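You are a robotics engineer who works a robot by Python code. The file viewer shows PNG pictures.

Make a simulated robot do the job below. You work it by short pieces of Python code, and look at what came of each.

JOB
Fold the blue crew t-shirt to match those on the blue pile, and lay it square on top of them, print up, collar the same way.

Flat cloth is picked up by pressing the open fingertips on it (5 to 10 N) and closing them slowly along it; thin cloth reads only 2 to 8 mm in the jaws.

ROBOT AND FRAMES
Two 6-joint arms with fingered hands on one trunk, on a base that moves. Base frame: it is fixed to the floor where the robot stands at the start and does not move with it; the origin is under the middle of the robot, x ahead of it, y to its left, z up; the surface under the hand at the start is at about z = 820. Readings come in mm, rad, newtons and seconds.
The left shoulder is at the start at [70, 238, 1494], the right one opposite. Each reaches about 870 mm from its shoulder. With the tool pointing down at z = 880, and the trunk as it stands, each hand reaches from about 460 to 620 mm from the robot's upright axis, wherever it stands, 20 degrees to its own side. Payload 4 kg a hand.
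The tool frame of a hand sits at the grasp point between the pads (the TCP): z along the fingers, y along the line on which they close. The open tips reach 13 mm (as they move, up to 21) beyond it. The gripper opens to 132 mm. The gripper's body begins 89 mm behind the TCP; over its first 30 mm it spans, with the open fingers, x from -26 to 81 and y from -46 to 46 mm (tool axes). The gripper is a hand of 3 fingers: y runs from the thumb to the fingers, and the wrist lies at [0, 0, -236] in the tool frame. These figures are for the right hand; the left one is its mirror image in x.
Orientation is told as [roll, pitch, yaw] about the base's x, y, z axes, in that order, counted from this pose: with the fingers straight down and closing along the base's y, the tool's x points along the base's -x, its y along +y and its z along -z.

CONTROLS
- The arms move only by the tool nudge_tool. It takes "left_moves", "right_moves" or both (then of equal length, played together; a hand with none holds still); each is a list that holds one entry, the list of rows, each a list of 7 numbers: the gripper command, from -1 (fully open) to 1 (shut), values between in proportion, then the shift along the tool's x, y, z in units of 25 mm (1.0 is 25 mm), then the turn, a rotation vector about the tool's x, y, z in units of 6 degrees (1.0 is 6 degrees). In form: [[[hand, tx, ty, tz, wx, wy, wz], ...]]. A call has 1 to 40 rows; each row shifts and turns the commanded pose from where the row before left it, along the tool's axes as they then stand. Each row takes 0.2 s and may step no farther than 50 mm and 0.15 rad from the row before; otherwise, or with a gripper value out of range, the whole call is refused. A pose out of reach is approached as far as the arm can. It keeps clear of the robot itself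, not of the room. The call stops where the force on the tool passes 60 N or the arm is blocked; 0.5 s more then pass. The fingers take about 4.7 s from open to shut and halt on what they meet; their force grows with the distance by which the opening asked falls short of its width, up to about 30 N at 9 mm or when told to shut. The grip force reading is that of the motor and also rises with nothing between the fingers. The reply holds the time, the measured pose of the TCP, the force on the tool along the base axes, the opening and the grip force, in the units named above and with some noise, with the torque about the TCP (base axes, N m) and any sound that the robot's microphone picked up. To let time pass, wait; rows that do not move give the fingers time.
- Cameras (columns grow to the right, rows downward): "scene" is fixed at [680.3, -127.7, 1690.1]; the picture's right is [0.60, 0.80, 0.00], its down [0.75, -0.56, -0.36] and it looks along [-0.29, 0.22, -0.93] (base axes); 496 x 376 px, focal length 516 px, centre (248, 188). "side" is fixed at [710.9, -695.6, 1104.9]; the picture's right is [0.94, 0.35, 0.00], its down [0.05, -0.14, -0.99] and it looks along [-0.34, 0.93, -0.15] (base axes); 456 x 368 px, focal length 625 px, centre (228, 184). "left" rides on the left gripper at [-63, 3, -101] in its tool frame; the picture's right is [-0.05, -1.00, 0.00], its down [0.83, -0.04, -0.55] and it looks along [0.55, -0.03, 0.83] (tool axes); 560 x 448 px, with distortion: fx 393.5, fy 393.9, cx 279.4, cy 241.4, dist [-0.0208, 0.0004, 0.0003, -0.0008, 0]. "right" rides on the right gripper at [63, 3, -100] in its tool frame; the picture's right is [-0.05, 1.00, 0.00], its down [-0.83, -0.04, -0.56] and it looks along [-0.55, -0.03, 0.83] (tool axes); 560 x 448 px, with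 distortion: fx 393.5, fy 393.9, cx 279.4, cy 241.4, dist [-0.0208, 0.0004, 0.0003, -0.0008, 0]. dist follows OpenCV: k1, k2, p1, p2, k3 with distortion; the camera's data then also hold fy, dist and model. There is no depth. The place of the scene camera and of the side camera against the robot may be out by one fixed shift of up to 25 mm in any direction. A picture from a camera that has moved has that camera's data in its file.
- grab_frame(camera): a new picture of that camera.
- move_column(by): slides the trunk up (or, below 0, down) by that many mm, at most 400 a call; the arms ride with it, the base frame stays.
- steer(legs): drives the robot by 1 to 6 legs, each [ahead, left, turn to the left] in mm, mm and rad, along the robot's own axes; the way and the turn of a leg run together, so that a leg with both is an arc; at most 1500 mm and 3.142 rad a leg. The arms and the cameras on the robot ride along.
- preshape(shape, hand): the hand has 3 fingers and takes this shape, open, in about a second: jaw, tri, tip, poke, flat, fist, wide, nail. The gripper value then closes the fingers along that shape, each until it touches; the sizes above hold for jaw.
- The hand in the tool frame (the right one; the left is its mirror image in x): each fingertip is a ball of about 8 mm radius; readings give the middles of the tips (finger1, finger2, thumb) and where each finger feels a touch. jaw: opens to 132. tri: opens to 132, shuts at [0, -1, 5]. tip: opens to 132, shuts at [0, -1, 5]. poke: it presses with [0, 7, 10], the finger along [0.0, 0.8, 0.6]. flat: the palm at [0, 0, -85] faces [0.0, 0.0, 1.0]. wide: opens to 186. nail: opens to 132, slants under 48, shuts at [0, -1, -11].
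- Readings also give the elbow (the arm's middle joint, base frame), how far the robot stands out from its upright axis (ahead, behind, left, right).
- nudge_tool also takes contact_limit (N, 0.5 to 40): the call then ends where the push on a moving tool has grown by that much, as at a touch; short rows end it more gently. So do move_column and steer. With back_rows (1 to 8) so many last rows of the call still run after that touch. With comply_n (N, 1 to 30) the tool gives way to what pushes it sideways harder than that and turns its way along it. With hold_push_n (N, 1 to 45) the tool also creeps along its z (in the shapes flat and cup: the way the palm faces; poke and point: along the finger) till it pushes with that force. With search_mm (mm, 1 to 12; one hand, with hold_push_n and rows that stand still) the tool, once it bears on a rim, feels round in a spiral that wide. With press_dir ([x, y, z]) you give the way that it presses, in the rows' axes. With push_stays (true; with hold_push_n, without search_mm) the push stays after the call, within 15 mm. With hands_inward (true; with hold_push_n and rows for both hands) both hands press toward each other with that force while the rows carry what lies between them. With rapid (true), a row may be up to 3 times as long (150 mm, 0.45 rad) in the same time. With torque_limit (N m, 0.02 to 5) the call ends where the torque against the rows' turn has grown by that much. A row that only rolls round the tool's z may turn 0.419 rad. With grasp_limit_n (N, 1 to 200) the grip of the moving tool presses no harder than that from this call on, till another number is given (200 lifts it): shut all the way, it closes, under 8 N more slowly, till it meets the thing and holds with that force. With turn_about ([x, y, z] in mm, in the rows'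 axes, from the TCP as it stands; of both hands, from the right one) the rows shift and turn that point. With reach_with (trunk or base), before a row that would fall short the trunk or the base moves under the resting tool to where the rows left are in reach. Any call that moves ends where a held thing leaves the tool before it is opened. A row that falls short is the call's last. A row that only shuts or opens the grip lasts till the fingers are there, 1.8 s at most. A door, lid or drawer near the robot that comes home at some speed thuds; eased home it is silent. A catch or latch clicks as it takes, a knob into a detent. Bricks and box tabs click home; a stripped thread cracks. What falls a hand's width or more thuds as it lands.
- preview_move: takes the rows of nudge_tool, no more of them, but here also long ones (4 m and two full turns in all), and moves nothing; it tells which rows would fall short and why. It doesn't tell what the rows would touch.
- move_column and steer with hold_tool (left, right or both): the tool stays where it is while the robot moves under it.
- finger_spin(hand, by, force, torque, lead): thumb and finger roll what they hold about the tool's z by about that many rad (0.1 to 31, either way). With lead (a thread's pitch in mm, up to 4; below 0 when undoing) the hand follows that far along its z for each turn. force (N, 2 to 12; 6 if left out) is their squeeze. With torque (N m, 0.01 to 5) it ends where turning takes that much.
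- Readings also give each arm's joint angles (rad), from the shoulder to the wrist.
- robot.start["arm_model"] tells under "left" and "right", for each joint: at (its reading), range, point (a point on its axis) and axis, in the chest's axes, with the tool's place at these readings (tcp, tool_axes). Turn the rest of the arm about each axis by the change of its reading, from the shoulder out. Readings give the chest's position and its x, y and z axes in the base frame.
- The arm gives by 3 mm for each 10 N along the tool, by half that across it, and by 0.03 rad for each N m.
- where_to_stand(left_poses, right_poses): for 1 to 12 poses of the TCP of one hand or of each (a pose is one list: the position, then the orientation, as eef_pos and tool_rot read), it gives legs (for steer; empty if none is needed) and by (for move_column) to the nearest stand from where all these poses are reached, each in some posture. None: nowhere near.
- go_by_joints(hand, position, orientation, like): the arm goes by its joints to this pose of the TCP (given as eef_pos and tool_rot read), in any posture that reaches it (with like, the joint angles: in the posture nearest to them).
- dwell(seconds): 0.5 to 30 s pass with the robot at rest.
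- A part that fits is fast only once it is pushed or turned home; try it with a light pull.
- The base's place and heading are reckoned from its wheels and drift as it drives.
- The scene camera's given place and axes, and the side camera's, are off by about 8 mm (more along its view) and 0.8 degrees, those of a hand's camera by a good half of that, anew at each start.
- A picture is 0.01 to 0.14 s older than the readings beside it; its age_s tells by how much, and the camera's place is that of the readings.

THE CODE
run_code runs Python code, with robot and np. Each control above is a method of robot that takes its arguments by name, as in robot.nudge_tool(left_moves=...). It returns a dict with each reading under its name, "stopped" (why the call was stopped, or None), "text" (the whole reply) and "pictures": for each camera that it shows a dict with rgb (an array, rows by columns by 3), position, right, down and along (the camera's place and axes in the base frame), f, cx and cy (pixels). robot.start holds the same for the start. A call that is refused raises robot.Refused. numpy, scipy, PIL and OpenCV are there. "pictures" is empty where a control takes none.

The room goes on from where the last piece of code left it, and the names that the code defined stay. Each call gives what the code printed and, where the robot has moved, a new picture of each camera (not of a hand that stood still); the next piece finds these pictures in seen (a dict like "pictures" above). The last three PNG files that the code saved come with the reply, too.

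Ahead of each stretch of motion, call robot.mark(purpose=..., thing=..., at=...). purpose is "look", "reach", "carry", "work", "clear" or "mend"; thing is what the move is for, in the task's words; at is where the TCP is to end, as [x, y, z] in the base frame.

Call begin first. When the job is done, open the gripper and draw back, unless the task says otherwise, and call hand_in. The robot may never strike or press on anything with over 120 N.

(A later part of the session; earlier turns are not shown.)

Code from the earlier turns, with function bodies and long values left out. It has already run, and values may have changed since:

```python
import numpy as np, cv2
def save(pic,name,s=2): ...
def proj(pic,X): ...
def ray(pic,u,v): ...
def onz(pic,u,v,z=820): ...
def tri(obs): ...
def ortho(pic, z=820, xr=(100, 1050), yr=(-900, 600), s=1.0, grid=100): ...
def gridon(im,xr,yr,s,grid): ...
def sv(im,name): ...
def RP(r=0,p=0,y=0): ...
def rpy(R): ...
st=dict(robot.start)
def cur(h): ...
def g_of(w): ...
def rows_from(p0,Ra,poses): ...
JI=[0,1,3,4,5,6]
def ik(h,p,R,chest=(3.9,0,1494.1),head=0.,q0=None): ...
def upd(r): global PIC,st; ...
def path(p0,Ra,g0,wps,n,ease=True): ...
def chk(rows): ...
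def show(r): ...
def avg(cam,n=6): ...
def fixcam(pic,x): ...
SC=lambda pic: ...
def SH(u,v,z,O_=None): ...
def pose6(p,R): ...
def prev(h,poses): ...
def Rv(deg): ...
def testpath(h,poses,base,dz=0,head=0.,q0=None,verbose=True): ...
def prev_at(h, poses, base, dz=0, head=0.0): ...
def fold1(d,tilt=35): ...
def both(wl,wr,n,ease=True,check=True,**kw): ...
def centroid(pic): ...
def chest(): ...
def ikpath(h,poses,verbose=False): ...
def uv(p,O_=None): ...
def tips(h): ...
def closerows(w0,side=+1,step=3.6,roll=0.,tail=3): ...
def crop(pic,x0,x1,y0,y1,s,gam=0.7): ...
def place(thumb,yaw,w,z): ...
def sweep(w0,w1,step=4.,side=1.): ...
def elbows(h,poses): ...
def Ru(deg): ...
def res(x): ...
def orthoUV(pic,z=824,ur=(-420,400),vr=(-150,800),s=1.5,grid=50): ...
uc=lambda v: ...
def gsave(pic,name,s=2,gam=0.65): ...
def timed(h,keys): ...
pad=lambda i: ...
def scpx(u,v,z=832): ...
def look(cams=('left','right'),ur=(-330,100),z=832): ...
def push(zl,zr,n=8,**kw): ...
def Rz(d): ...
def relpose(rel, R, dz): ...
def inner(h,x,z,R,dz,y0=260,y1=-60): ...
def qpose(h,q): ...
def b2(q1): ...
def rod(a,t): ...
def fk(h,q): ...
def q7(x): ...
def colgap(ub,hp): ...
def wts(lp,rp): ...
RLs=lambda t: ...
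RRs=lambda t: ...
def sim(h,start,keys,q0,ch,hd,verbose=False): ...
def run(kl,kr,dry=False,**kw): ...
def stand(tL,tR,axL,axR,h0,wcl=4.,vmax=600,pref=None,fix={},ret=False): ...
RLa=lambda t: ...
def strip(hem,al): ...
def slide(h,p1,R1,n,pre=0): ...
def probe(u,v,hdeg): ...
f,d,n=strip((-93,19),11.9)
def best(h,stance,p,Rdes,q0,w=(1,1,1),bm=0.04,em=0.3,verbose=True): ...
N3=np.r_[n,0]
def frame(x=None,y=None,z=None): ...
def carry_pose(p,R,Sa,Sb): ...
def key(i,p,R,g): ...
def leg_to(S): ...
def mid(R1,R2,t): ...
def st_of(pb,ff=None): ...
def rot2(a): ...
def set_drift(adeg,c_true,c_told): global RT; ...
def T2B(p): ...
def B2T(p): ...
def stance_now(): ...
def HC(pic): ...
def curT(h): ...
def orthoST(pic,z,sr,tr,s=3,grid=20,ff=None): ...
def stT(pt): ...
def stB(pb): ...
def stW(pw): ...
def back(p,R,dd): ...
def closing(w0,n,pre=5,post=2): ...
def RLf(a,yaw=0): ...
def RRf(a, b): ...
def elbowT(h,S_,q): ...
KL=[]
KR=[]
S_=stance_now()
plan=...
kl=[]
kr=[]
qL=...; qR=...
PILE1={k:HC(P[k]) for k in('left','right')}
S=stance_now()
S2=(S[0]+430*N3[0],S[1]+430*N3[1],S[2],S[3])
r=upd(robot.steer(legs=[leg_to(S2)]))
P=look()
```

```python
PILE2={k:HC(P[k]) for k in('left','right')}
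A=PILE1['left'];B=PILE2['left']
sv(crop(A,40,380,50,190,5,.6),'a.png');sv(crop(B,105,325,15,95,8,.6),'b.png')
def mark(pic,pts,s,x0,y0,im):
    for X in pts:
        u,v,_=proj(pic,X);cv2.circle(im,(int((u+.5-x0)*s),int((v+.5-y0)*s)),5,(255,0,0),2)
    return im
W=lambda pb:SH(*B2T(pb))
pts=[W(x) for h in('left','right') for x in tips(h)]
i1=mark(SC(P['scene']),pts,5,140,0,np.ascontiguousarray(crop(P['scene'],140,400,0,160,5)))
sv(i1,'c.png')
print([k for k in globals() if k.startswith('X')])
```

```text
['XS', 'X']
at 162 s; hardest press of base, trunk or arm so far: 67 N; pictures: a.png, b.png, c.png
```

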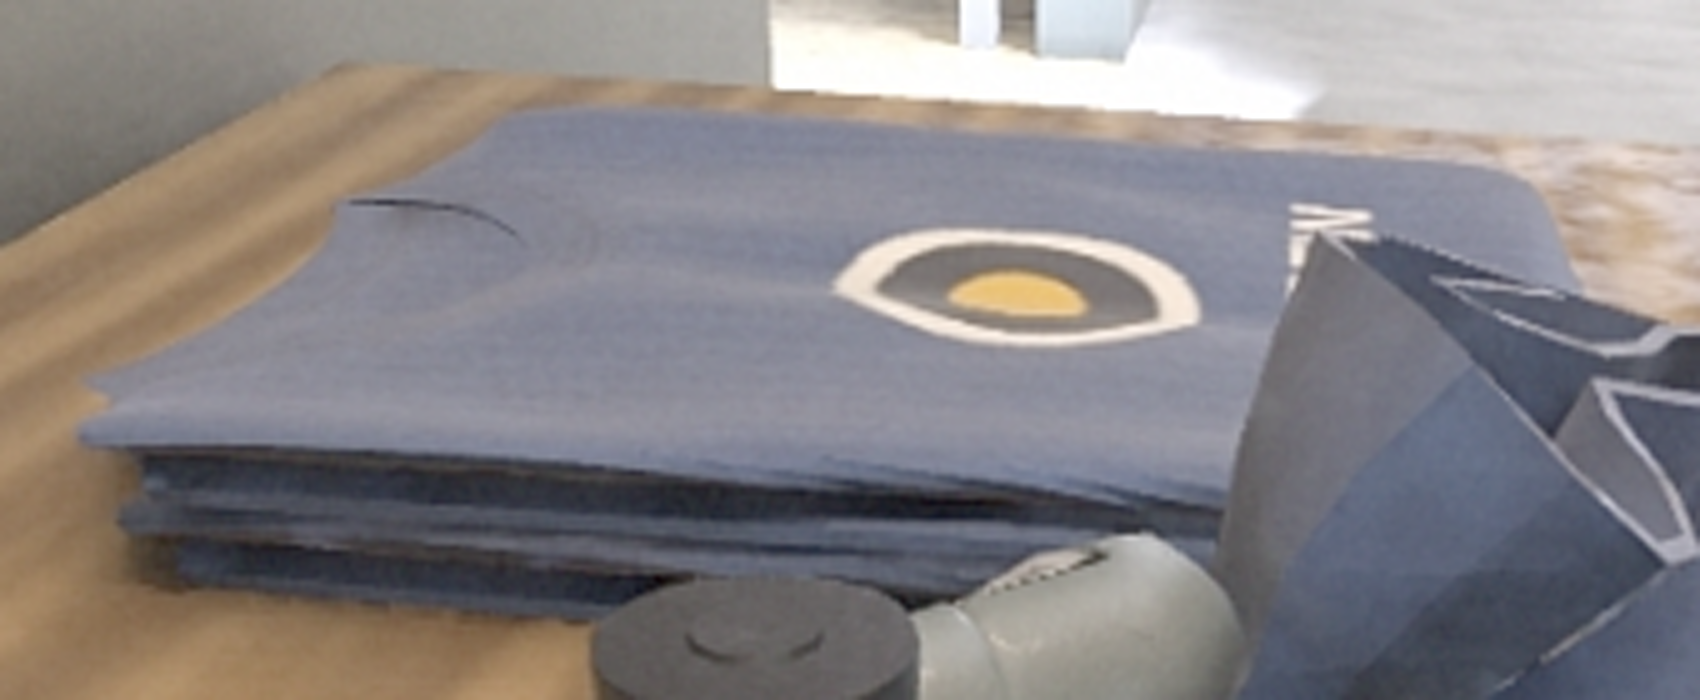

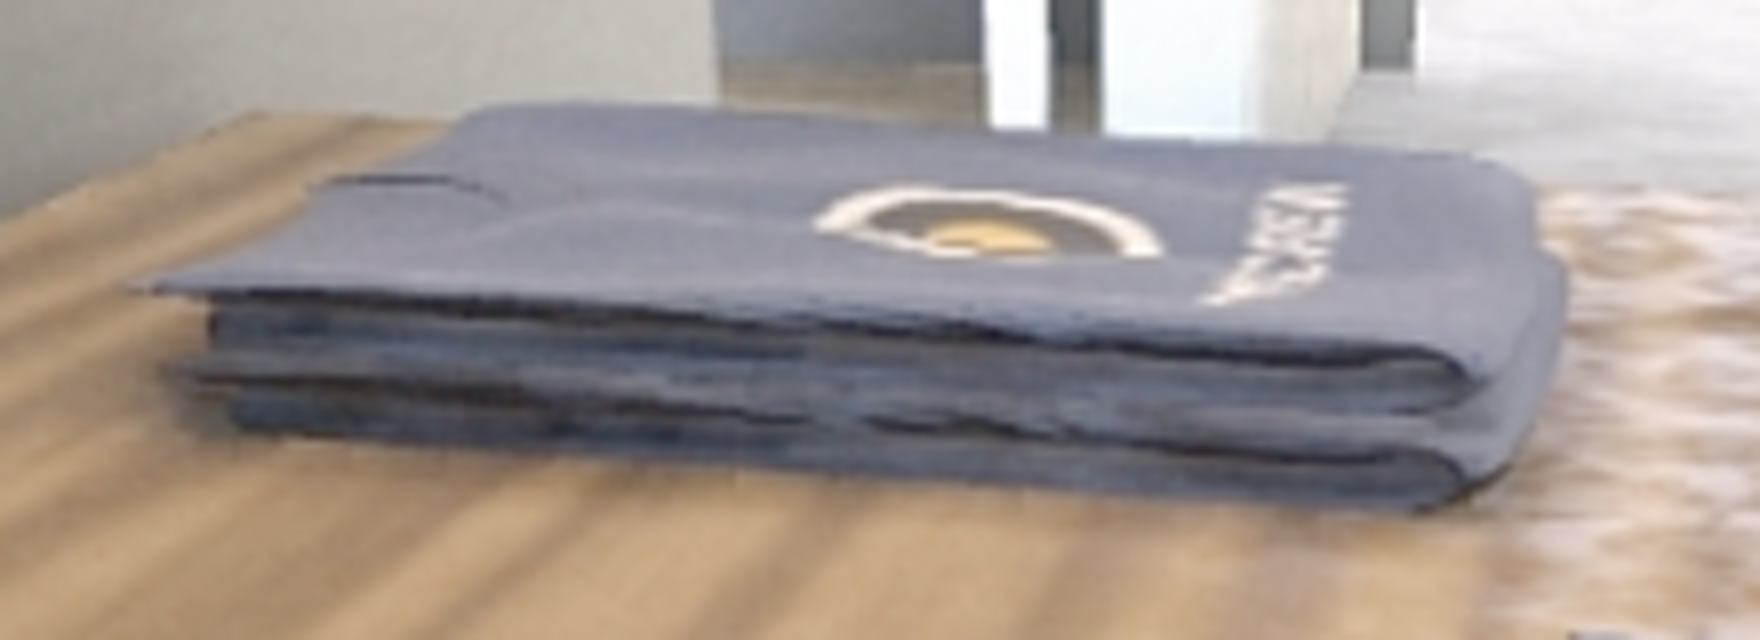

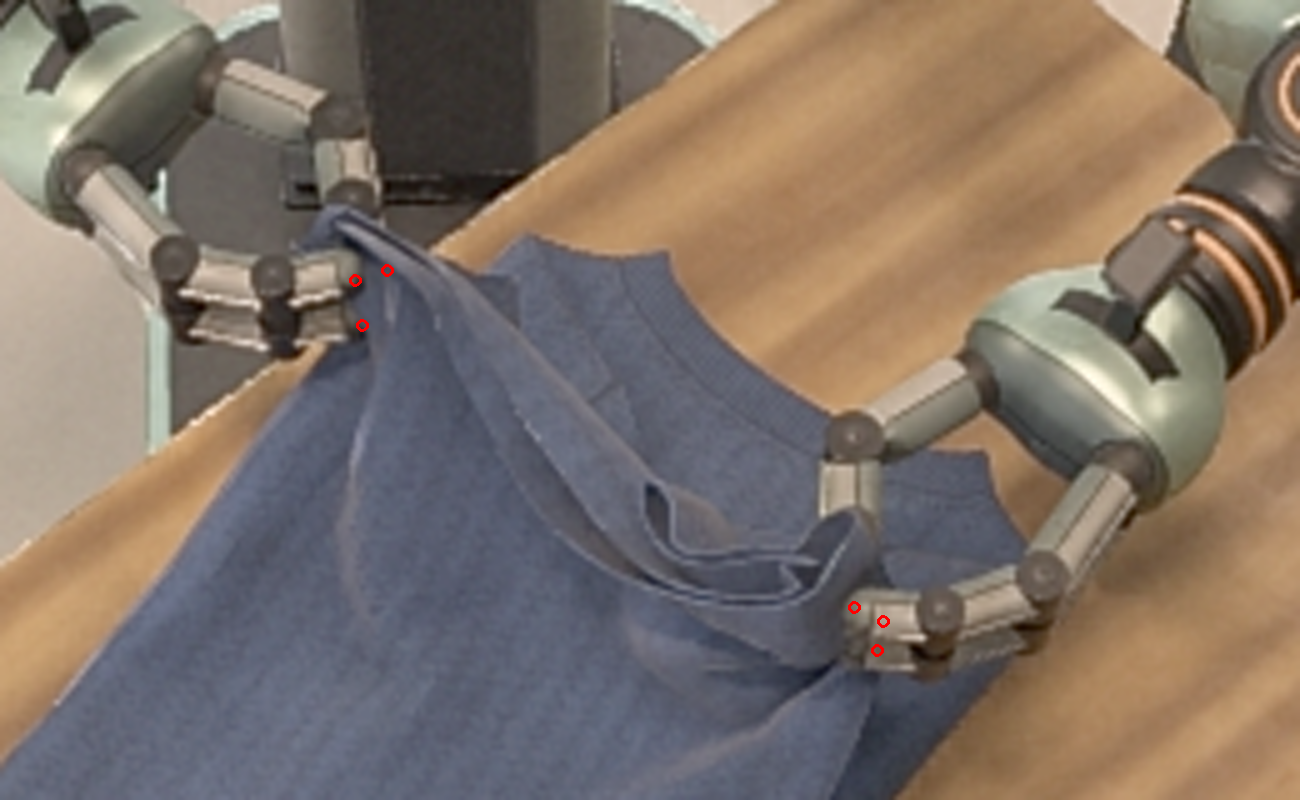

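```python
UVZ=lambda p:np.r_[uv(p),p[2]].round(1)
pa=lambda x,y:(40+x/5-.5,50+y/5-.5);pb=lambda x,y:(105+x/8-.5,15+y/8-.5)
for nm,a,b in(('near shoulder',(80,435),(128,289)),('far tip',(340,205),(310,188)),('logo',(1018,295),(990,242)),('far fold',(1530,185),(1520,175)),('hem top shirt',(145,470),(208,320)),('low shoulder',(118,522),(185,375)),('low hem',(182,575),(230,420)),('table corner',(335,65),(250,112)),('ring L',(835,288),(812,224)),('ring R',(1200,312),(1166,255)),('W',(1372,210),(1352,188))):
    X,e=tri([(A,*pa(*a)),(B,*pb(*b))]);print(nm,UVZ(X),np.round(e,1))
for z in(850,860,870):
    print(z,'A tipN',UVZ(onz(A,*pa(85,381),z)),'shN',UVZ(onz(A,*pa(80,435),z)),'tipF',UVZ(onz(A,*pa(340,205),z)),'foldF',UVZ(onz(A,*pa(1530,185),z)),'| B shN',UVZ(onz(B,*pb(128,289),z)),'foldN',UVZ(onz(B,*pb(1490,375),z-8)))
print('bottom',UVZ(onz(B,*pb(230,428),823)),UVZ(onz(B,*pb(1440,510),823)),UVZ(onz(A,*pa(182,585),823)))
print([uv(np.array(p)).round() for p in((493,-511),(510,-776),(813,-481),(832,-758),(834,-545),(846,-686),(643.6,-633.6),(987,-937))])
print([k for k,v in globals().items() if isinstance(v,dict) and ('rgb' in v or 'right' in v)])
```

```text
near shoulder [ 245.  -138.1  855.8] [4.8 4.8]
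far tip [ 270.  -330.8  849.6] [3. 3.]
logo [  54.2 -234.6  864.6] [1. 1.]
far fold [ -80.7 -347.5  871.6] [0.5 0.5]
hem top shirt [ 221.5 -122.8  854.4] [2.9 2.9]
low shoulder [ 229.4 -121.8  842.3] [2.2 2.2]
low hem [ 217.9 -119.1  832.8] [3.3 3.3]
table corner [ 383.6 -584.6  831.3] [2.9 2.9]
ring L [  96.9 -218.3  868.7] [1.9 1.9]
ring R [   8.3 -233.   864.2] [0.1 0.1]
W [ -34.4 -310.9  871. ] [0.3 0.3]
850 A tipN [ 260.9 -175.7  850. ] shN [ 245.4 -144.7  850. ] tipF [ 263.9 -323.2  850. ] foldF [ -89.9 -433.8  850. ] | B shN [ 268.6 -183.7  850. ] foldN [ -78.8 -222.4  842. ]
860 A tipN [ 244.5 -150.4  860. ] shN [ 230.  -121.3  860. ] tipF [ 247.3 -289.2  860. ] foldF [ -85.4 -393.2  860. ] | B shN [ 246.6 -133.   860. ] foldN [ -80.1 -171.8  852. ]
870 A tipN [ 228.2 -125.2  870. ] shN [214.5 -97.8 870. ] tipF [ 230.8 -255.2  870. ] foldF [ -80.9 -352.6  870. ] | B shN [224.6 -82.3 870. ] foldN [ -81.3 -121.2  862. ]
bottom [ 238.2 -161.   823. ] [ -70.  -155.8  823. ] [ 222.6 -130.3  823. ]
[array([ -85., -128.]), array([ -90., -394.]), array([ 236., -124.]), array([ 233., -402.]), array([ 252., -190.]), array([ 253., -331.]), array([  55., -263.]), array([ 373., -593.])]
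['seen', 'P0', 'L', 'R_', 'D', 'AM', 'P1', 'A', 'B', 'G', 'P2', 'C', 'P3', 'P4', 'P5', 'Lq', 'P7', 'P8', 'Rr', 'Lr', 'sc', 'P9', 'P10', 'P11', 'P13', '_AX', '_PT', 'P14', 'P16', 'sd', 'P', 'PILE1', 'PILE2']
at 162 s; hardest press of base, trunk or arm so far: 67 N; pictures: none, as the robot has not moved
```

```python
S_=stance_now()
qL=np.array(st['left_joint angles'])[JI];qR=np.array(st['right_joint angles'])[JI]
plan=[(4,563,568,924,89,110,-12,112,-100),(9,592,604,889,88,135,-15,116,-98)]
kl=[];kr=[]
for i,tL,tR,z,aL,aR,yw,sL,sR in plan:
    RL,qL=best('left',S_,f(sL,tL,z),RLf(aL,yw),qL)
    RR,qR=best('right',S_,f(sR,tR,z-2),RRf(aR,84),qR,w=(1,1,1),bm=0.05)
    print('   elbows/wrists',elbowT('left',S_,qL).tolist(),elbowT('right',S_,qR).tolist())
    kl.append(key(i,f(sL,tL,z),RL,1));kr.append(key(i,f(sR,tR,z-2),RR,1))
run(kl,kr)
def look2(cams=('left','right'),z=840,sr=(-250,250),tr=(200,800)):
    P={k:avg(k,4) for k in('scene','side')+tuple(cams)}
    sv(orthoST(SC(P['scene']),z,sr,tr,s=2.4,grid=50),'a.png')
    if cams: sv(np.hstack([crop(P[c],0,560,0,448,1.7,.55) for c in cams]),'b.png')
    sv(crop(P['side'],0,380,170,368,4.5,.65),'c.png');return P
P=look2()
```

```text
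left True [-99. 593. 924.] off 0 x [ 0.    0.02 -1.  ] y [ 0.98 -0.21  0.  ] z [-0.21 -0.98 -0.02] q [ 0.25  0.19  1.23  1.79 -0.98 -0.09]
right True [-308.  554.  922.] off 7 x [-0.06  0.34  0.94] y [ 0.01 -0.94  0.35] z [1.   0.03 0.05] q [-0.21 -0.1   1.71  1.59 -0.92 -0.48]
   elbows/wrists [[-365.0, 1003.0, 983.0], [-103.0, 832.0, 928.0]] [[-788.0, 694.0, 962.0], [-541.0, 501.0, 910.0]]
left True [-102.  622.  889.] off 0 x [ 0.01  0.03 -1.  ] y [ 0.97 -0.26 -0.  ] z [-0.26 -0.97 -0.03] q [ 0.26  0.23  1.11  1.87 -1.08 -0.2 ]
right True [-313.  590.  887.] off 14 x [-0.19  0.7   0.69] y [ 0.05 -0.7   0.72] z [0.98 0.17 0.1 ] q [-0.17 -0.1   1.52  1.71 -1.08 -1.11]
   elbows/wrists [[-355.0, 1015.0, 986.0], [-93.0, 861.0, 897.0]] [[-777.0, 686.0, 960.0], [-535.0, 505.0, 863.0]]
left err 0.0 limit margin 0.55 @ 1 body margin 0.31 @ 1 elbow z 981.0
right err 0.0 limit margin 0.3 @ 9 body margin 0.05 @ 9 elbow z 960.0
stopped: None t 164.4
left [411.0, 248.1, 889.5] [ -0.5 -88.2 -86.7] F [0.1, -0.1, 0.3] w 3.1 gf 13.8
right [204.3, 193.7, 887.6] [ 98.3  43.5 -56.1] F [1.4, -1.0, -2.1] w 4.6 gf 13.3
at 165 s; hardest press of base, trunk or arm so far: 67 N; pictures: scene, right, left, side, a.png, b.png, c.png
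```

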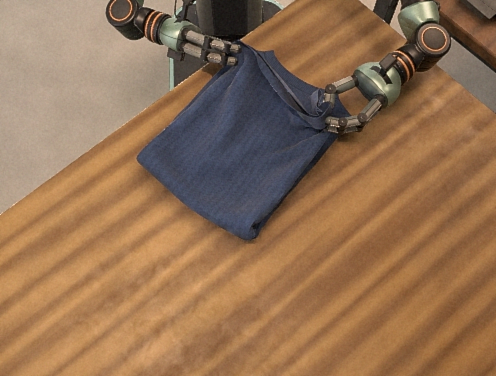

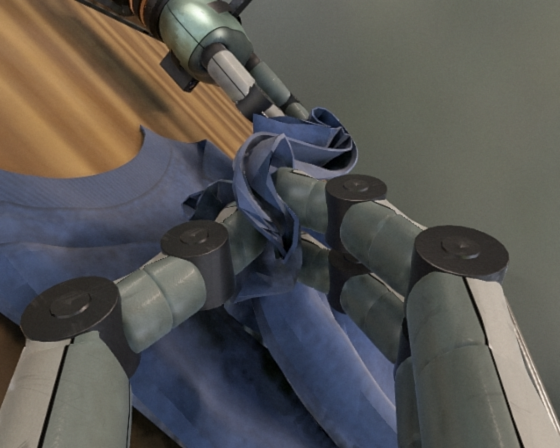

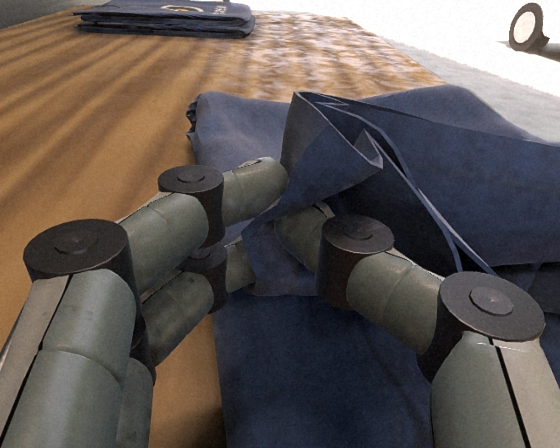

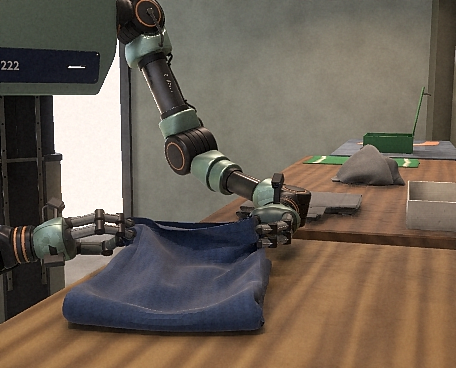

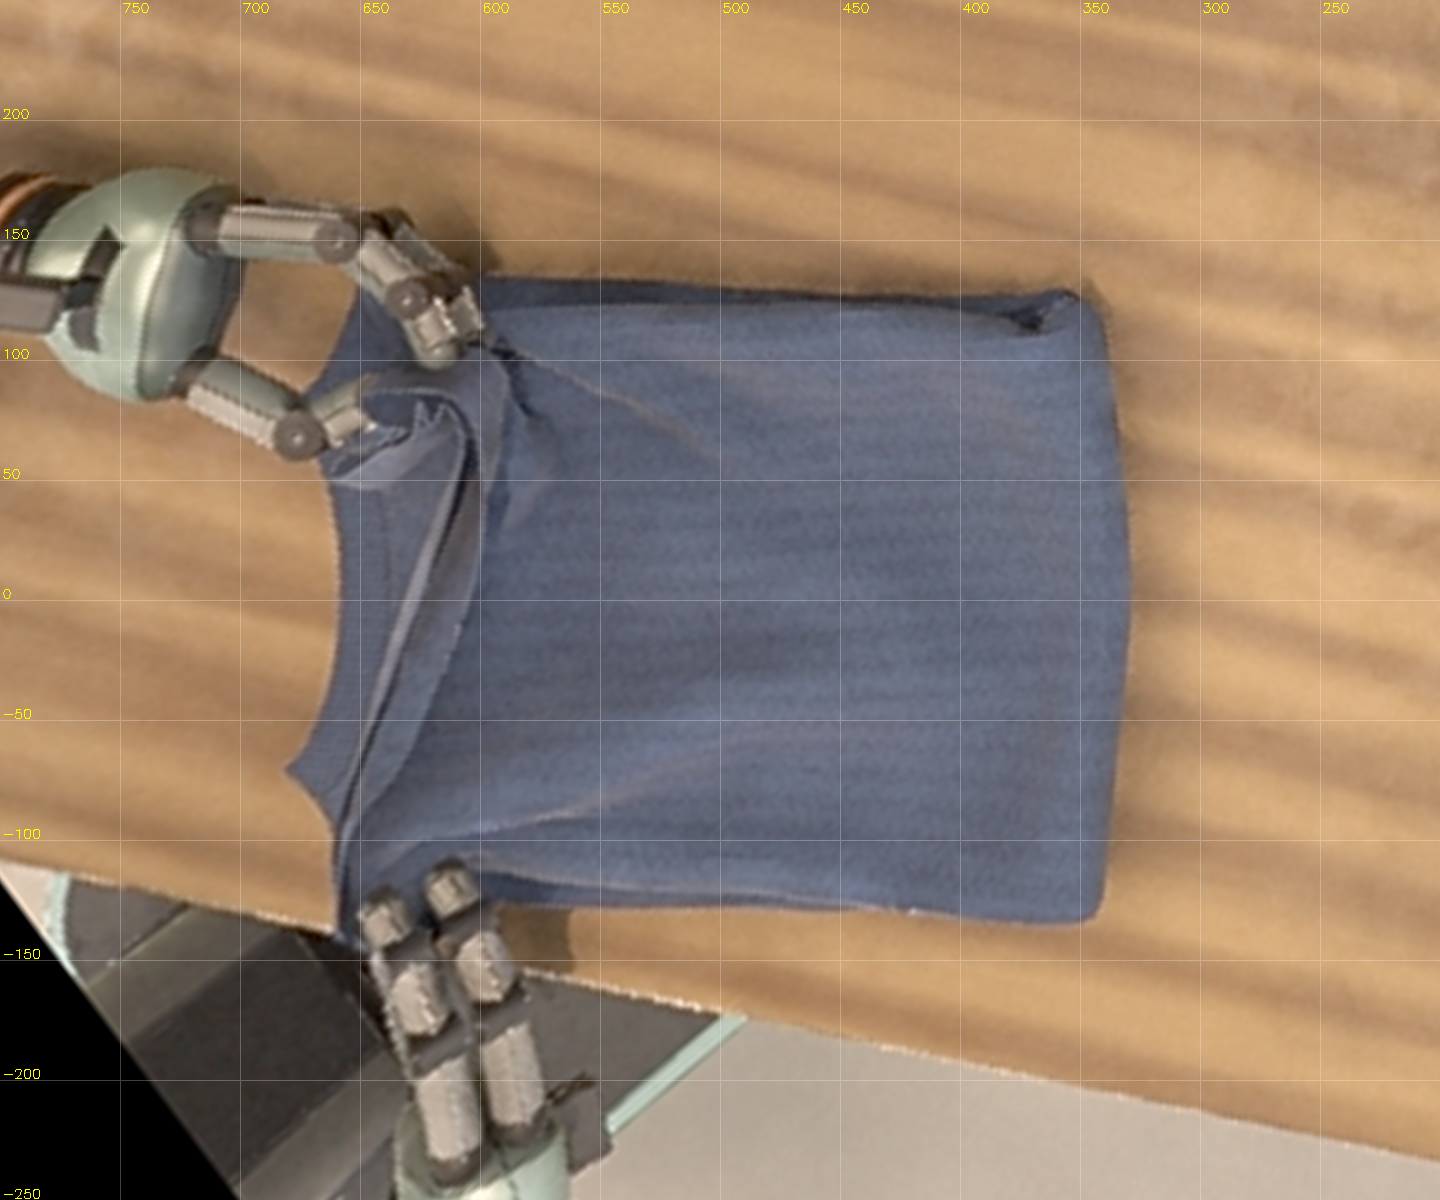

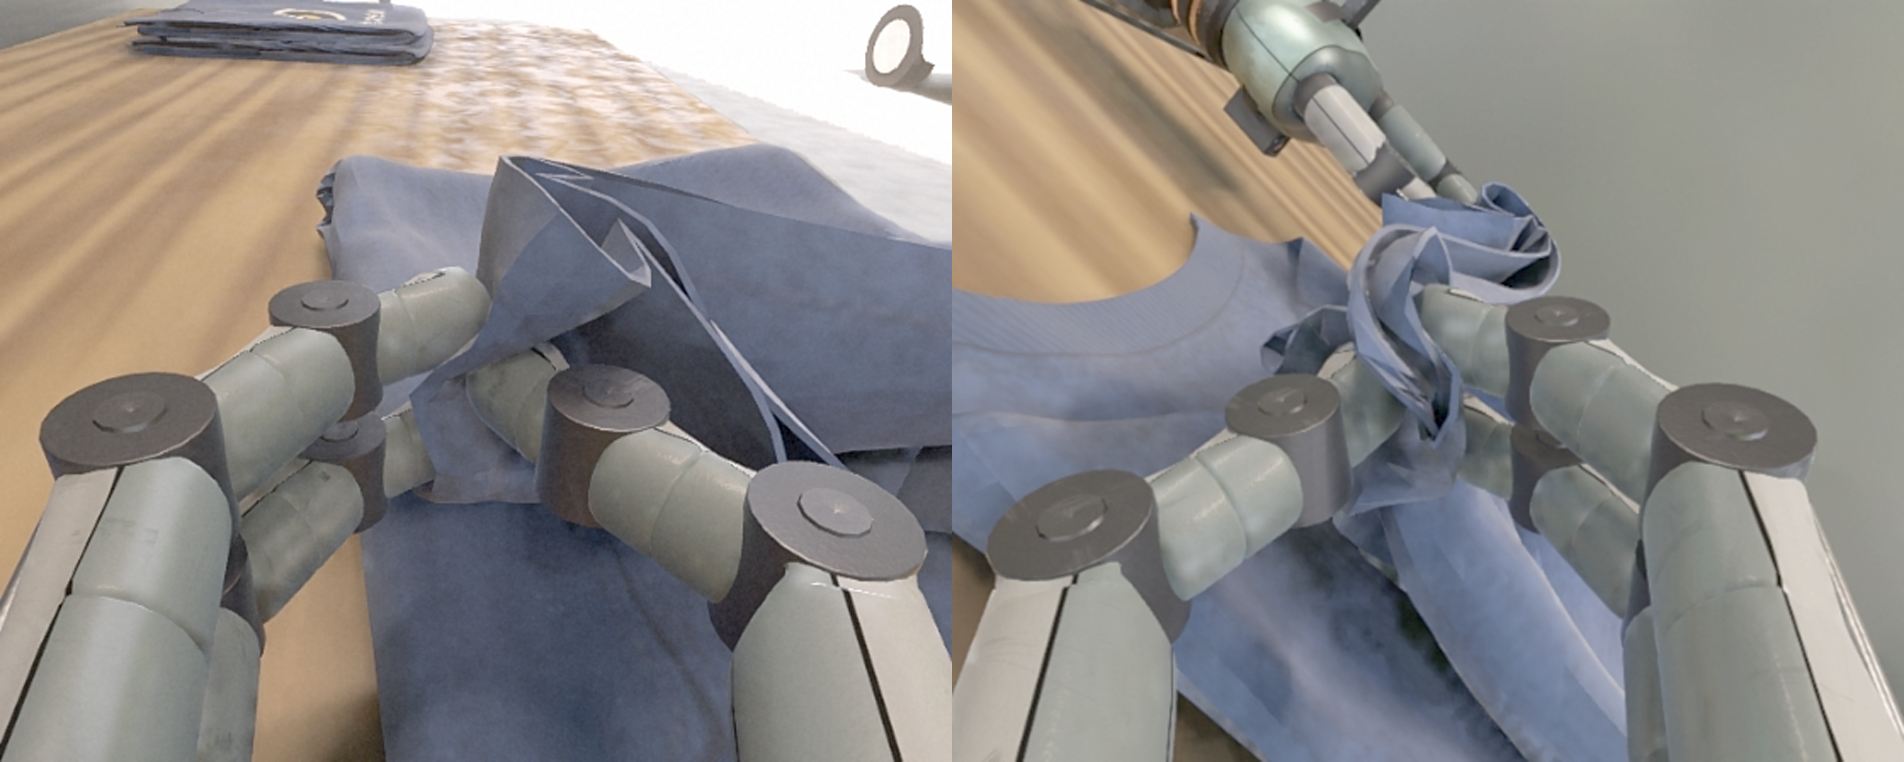

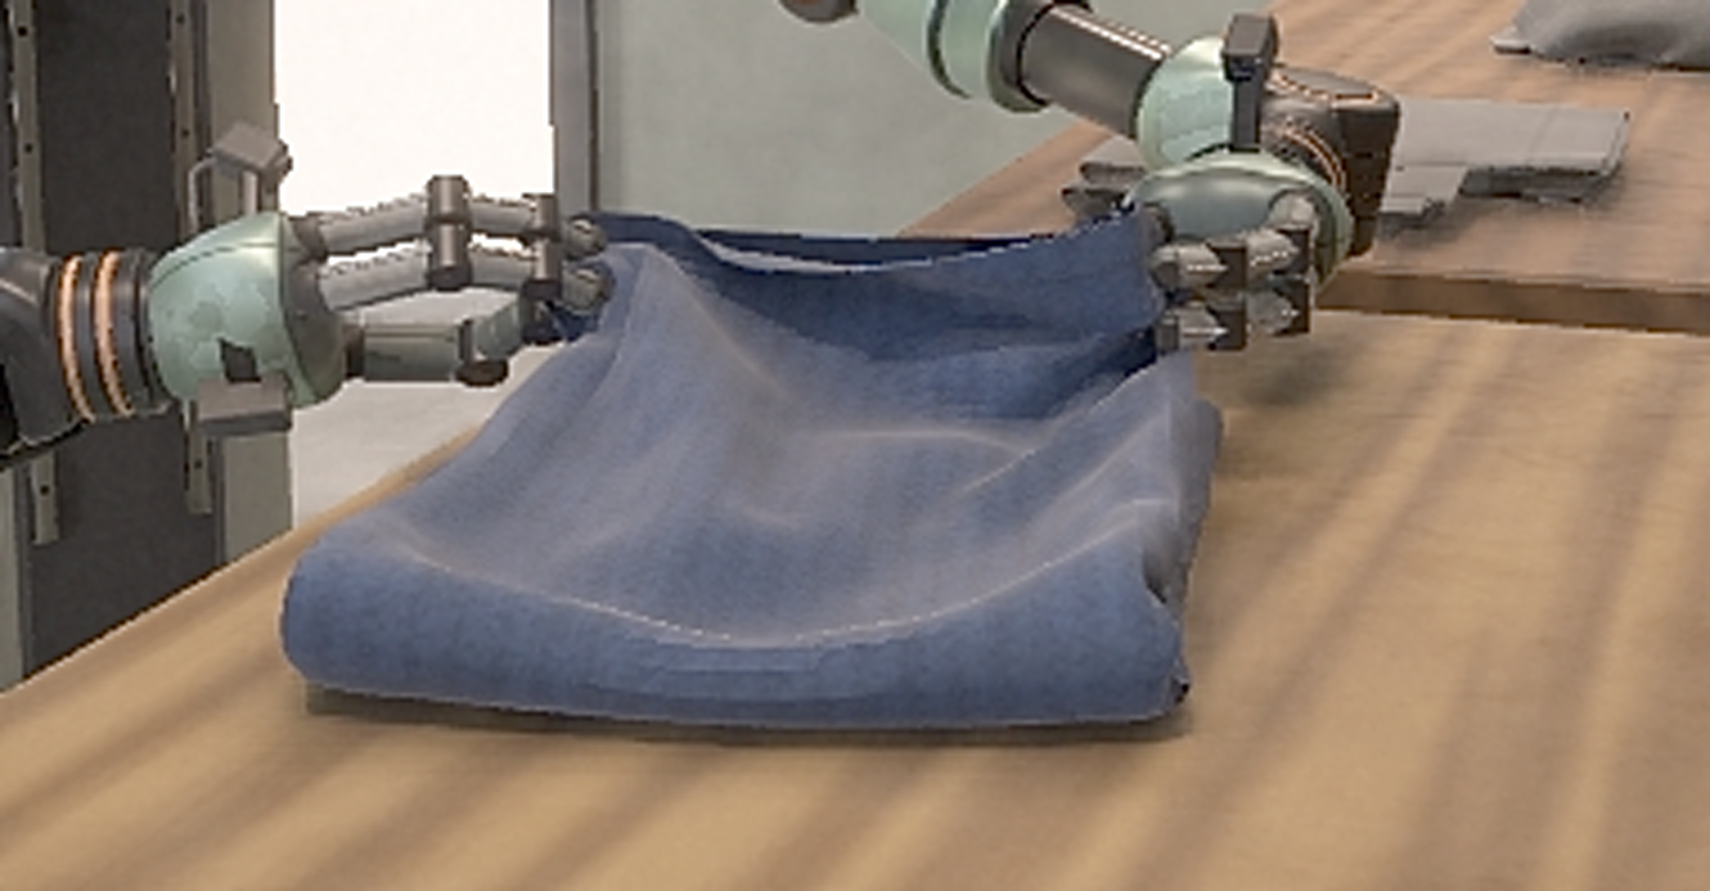

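```python
S_=stance_now()
qL=np.array(st['left_joint angles'])[JI];qR=np.array(st['right_joint angles'])[JI]
# row, left(s,t,z,flip,yaw), right(s,t,z,roll), opening
plan=[(3,(123,603,887,88,-20),(-104,611,885,143),0),(8,(125,610,887,88,-20),(-107,614,886,143),34),(13,(136,655,895,84,-20),(-150,622,897,135),40),(17,(138,672,925,72,-16),(-168,618,930,115),44)]
kl=[];kr=[]
for i,(sL,tL,zL,aL,yw),(sR,tR,zR,aR),w in plan:
    RL,qL=best('left',S_,f(sL,tL,zL),RLf(aL,yw),qL)
    RR,qR=best('right',S_,f(sR,tR,zR),RRf(aR,84),qR,w=(1,1,1),bm=0.05)
    print('   elbows/wrists',elbowT('left',S_,qL).tolist(),elbowT('right',S_,qR).tolist())
    g=1 if w==0 else g_of(w)
    kl.append(key(i,f(sL,tL,zL),RL,g));kr.append(key(i,f(sR,tR,zR),RR,g))
run(kl,kr,dry=True)
```

```text
left True [-97. 634. 887.] off 0 x [ 0.01  0.03 -1.  ] y [ 0.94 -0.34 -0.  ] z [-0.34 -0.94 -0.03] q [ 0.33  0.27  0.98  1.88 -1.21 -0.24]
right True [-321.  595.  885.] off 14 x [-0.21  0.79  0.58] y [ 0.02 -0.59  0.81] z [0.98 0.18 0.11] q [-0.19 -0.1   1.53  1.72 -1.09 -1.27]
   elbows/wrists [[-334.0, 1010.0, 997.0], [-68.0, 871.0, 895.0]] [[-782.0, 690.0, 961.0], [-542.0, 510.0, 860.0]]
left True [-96. 642. 887.] off 0 x [ 0.01  0.03 -1.  ] y [ 0.94 -0.34  0.  ] z [-0.34 -0.94 -0.03] q [ 0.32  0.28  1.    1.9  -1.21 -0.24]
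right True [-324.  598.  886.] off 14 x [-0.21  0.79  0.58] y [ 0.02 -0.59  0.81] z [0.98 0.18 0.11] q [-0.2  -0.1   1.54  1.72 -1.09 -1.27]
   elbows/wrists [[-334.0, 1016.0, 997.0], [-67.0, 879.0, 895.0]] [[-786.0, 692.0, 961.0], [-546.0, 512.0, 861.0]]
left True [-95. 688. 895.] off 0 x [ 0.04  0.1  -0.99] y [ 0.94 -0.34 -0.  ] z [-0.34 -0.93 -0.1 ] q [ 0.21  0.39  1.17  1.91 -1.19 -0.13]
right True [-368.  597.  897.] off 6 x [-0.08  0.71  0.7 ] y [-0.04 -0.7   0.71] z [1.   0.03 0.08] q [-0.41 -0.09  1.76  1.75 -0.96 -1.12]
   elbows/wrists [[-340.0, 1063.0, 997.0], [-66.0, 924.0, 920.0]] [[-838.0, 730.0, 975.0], [-601.0, 544.0, 877.0]]
left True [-97. 705. 925.] off 0 x [ 0.09  0.3  -0.95] y [ 0.96 -0.28 -0.  ] z [-0.26 -0.91 -0.31] q [ 0.1   0.5   1.53  1.67 -1.06  0.26]
right True [-385.  589.  930.] off 3 x [-0.03  0.42  0.9 ] y [-0.05 -0.9   0.42] z [ 1.   -0.04  0.05] q [-0.51 -0.09  1.96  1.66 -0.88 -0.64]
   elbows/wrists [[-347.0, 1110.0, 1004.0], [-84.0, 932.0, 998.0]] [[-861.0, 748.0, 986.0], [-621.0, 552.0, 918.0]]
left err 0.0 limit margin 0.65 @ 1 body margin 0.41 @ 1 elbow z 991.0
right err 0.0 limit margin 0.3 @ 9 body margin 0.05 @ 9 elbow z 960.0
at 165 s; hardest press of base, trunk or arm so far: 67 N; pictures: scene, side
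```

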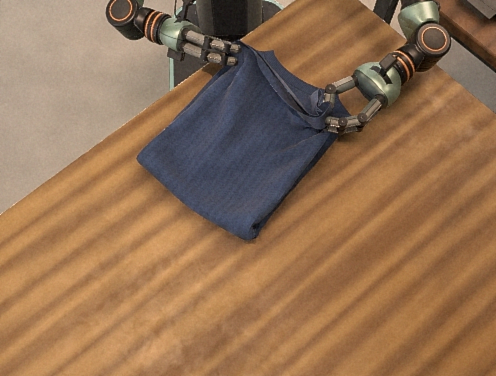

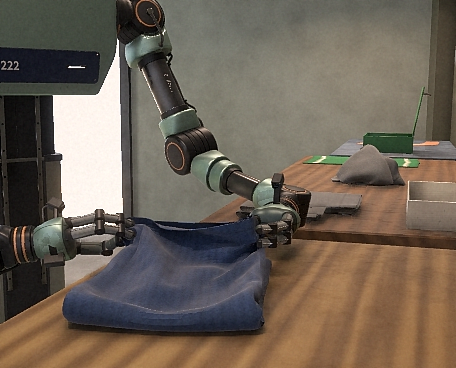

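```python
kl2=[(i,)+k[1:] for i,k in zip((3,10,15),kl[:3])];kr2=[(i,)+k[1:] for i,k in zip((3,10,15),kr[:3])]
robot.mark(purpose='work',thing='lay the hem of the blue t-shirt at the collar and let go',at=[float(a) for a in kl2[-1][1]])
run(kl2,kr2)
P=look2()
```

```text
left err 0.0 limit margin 0.65 @ 1 body margin 0.41 @ 1 elbow z 990.0
right err 0.0 limit margin 0.3 @ 12 body margin 0.04 @ 12 elbow z 960.0
stopped: None t 168.7
left [410.6, 313.4, 894.7] [  1.  -83.7 -92.9] F [0.2, 0.1, 0.1] w 38.6 gf 0.2
right [148.5, 194.4, 897.7] [ 96.3  44.5 -66. ] F [0.7, -0.7, -2.0] w 37.9 gf 0.1
at 169 s; hardest press of base, trunk or arm so far: 67 N; pictures: scene, right, left, side, a.png, b.png, c.png
```

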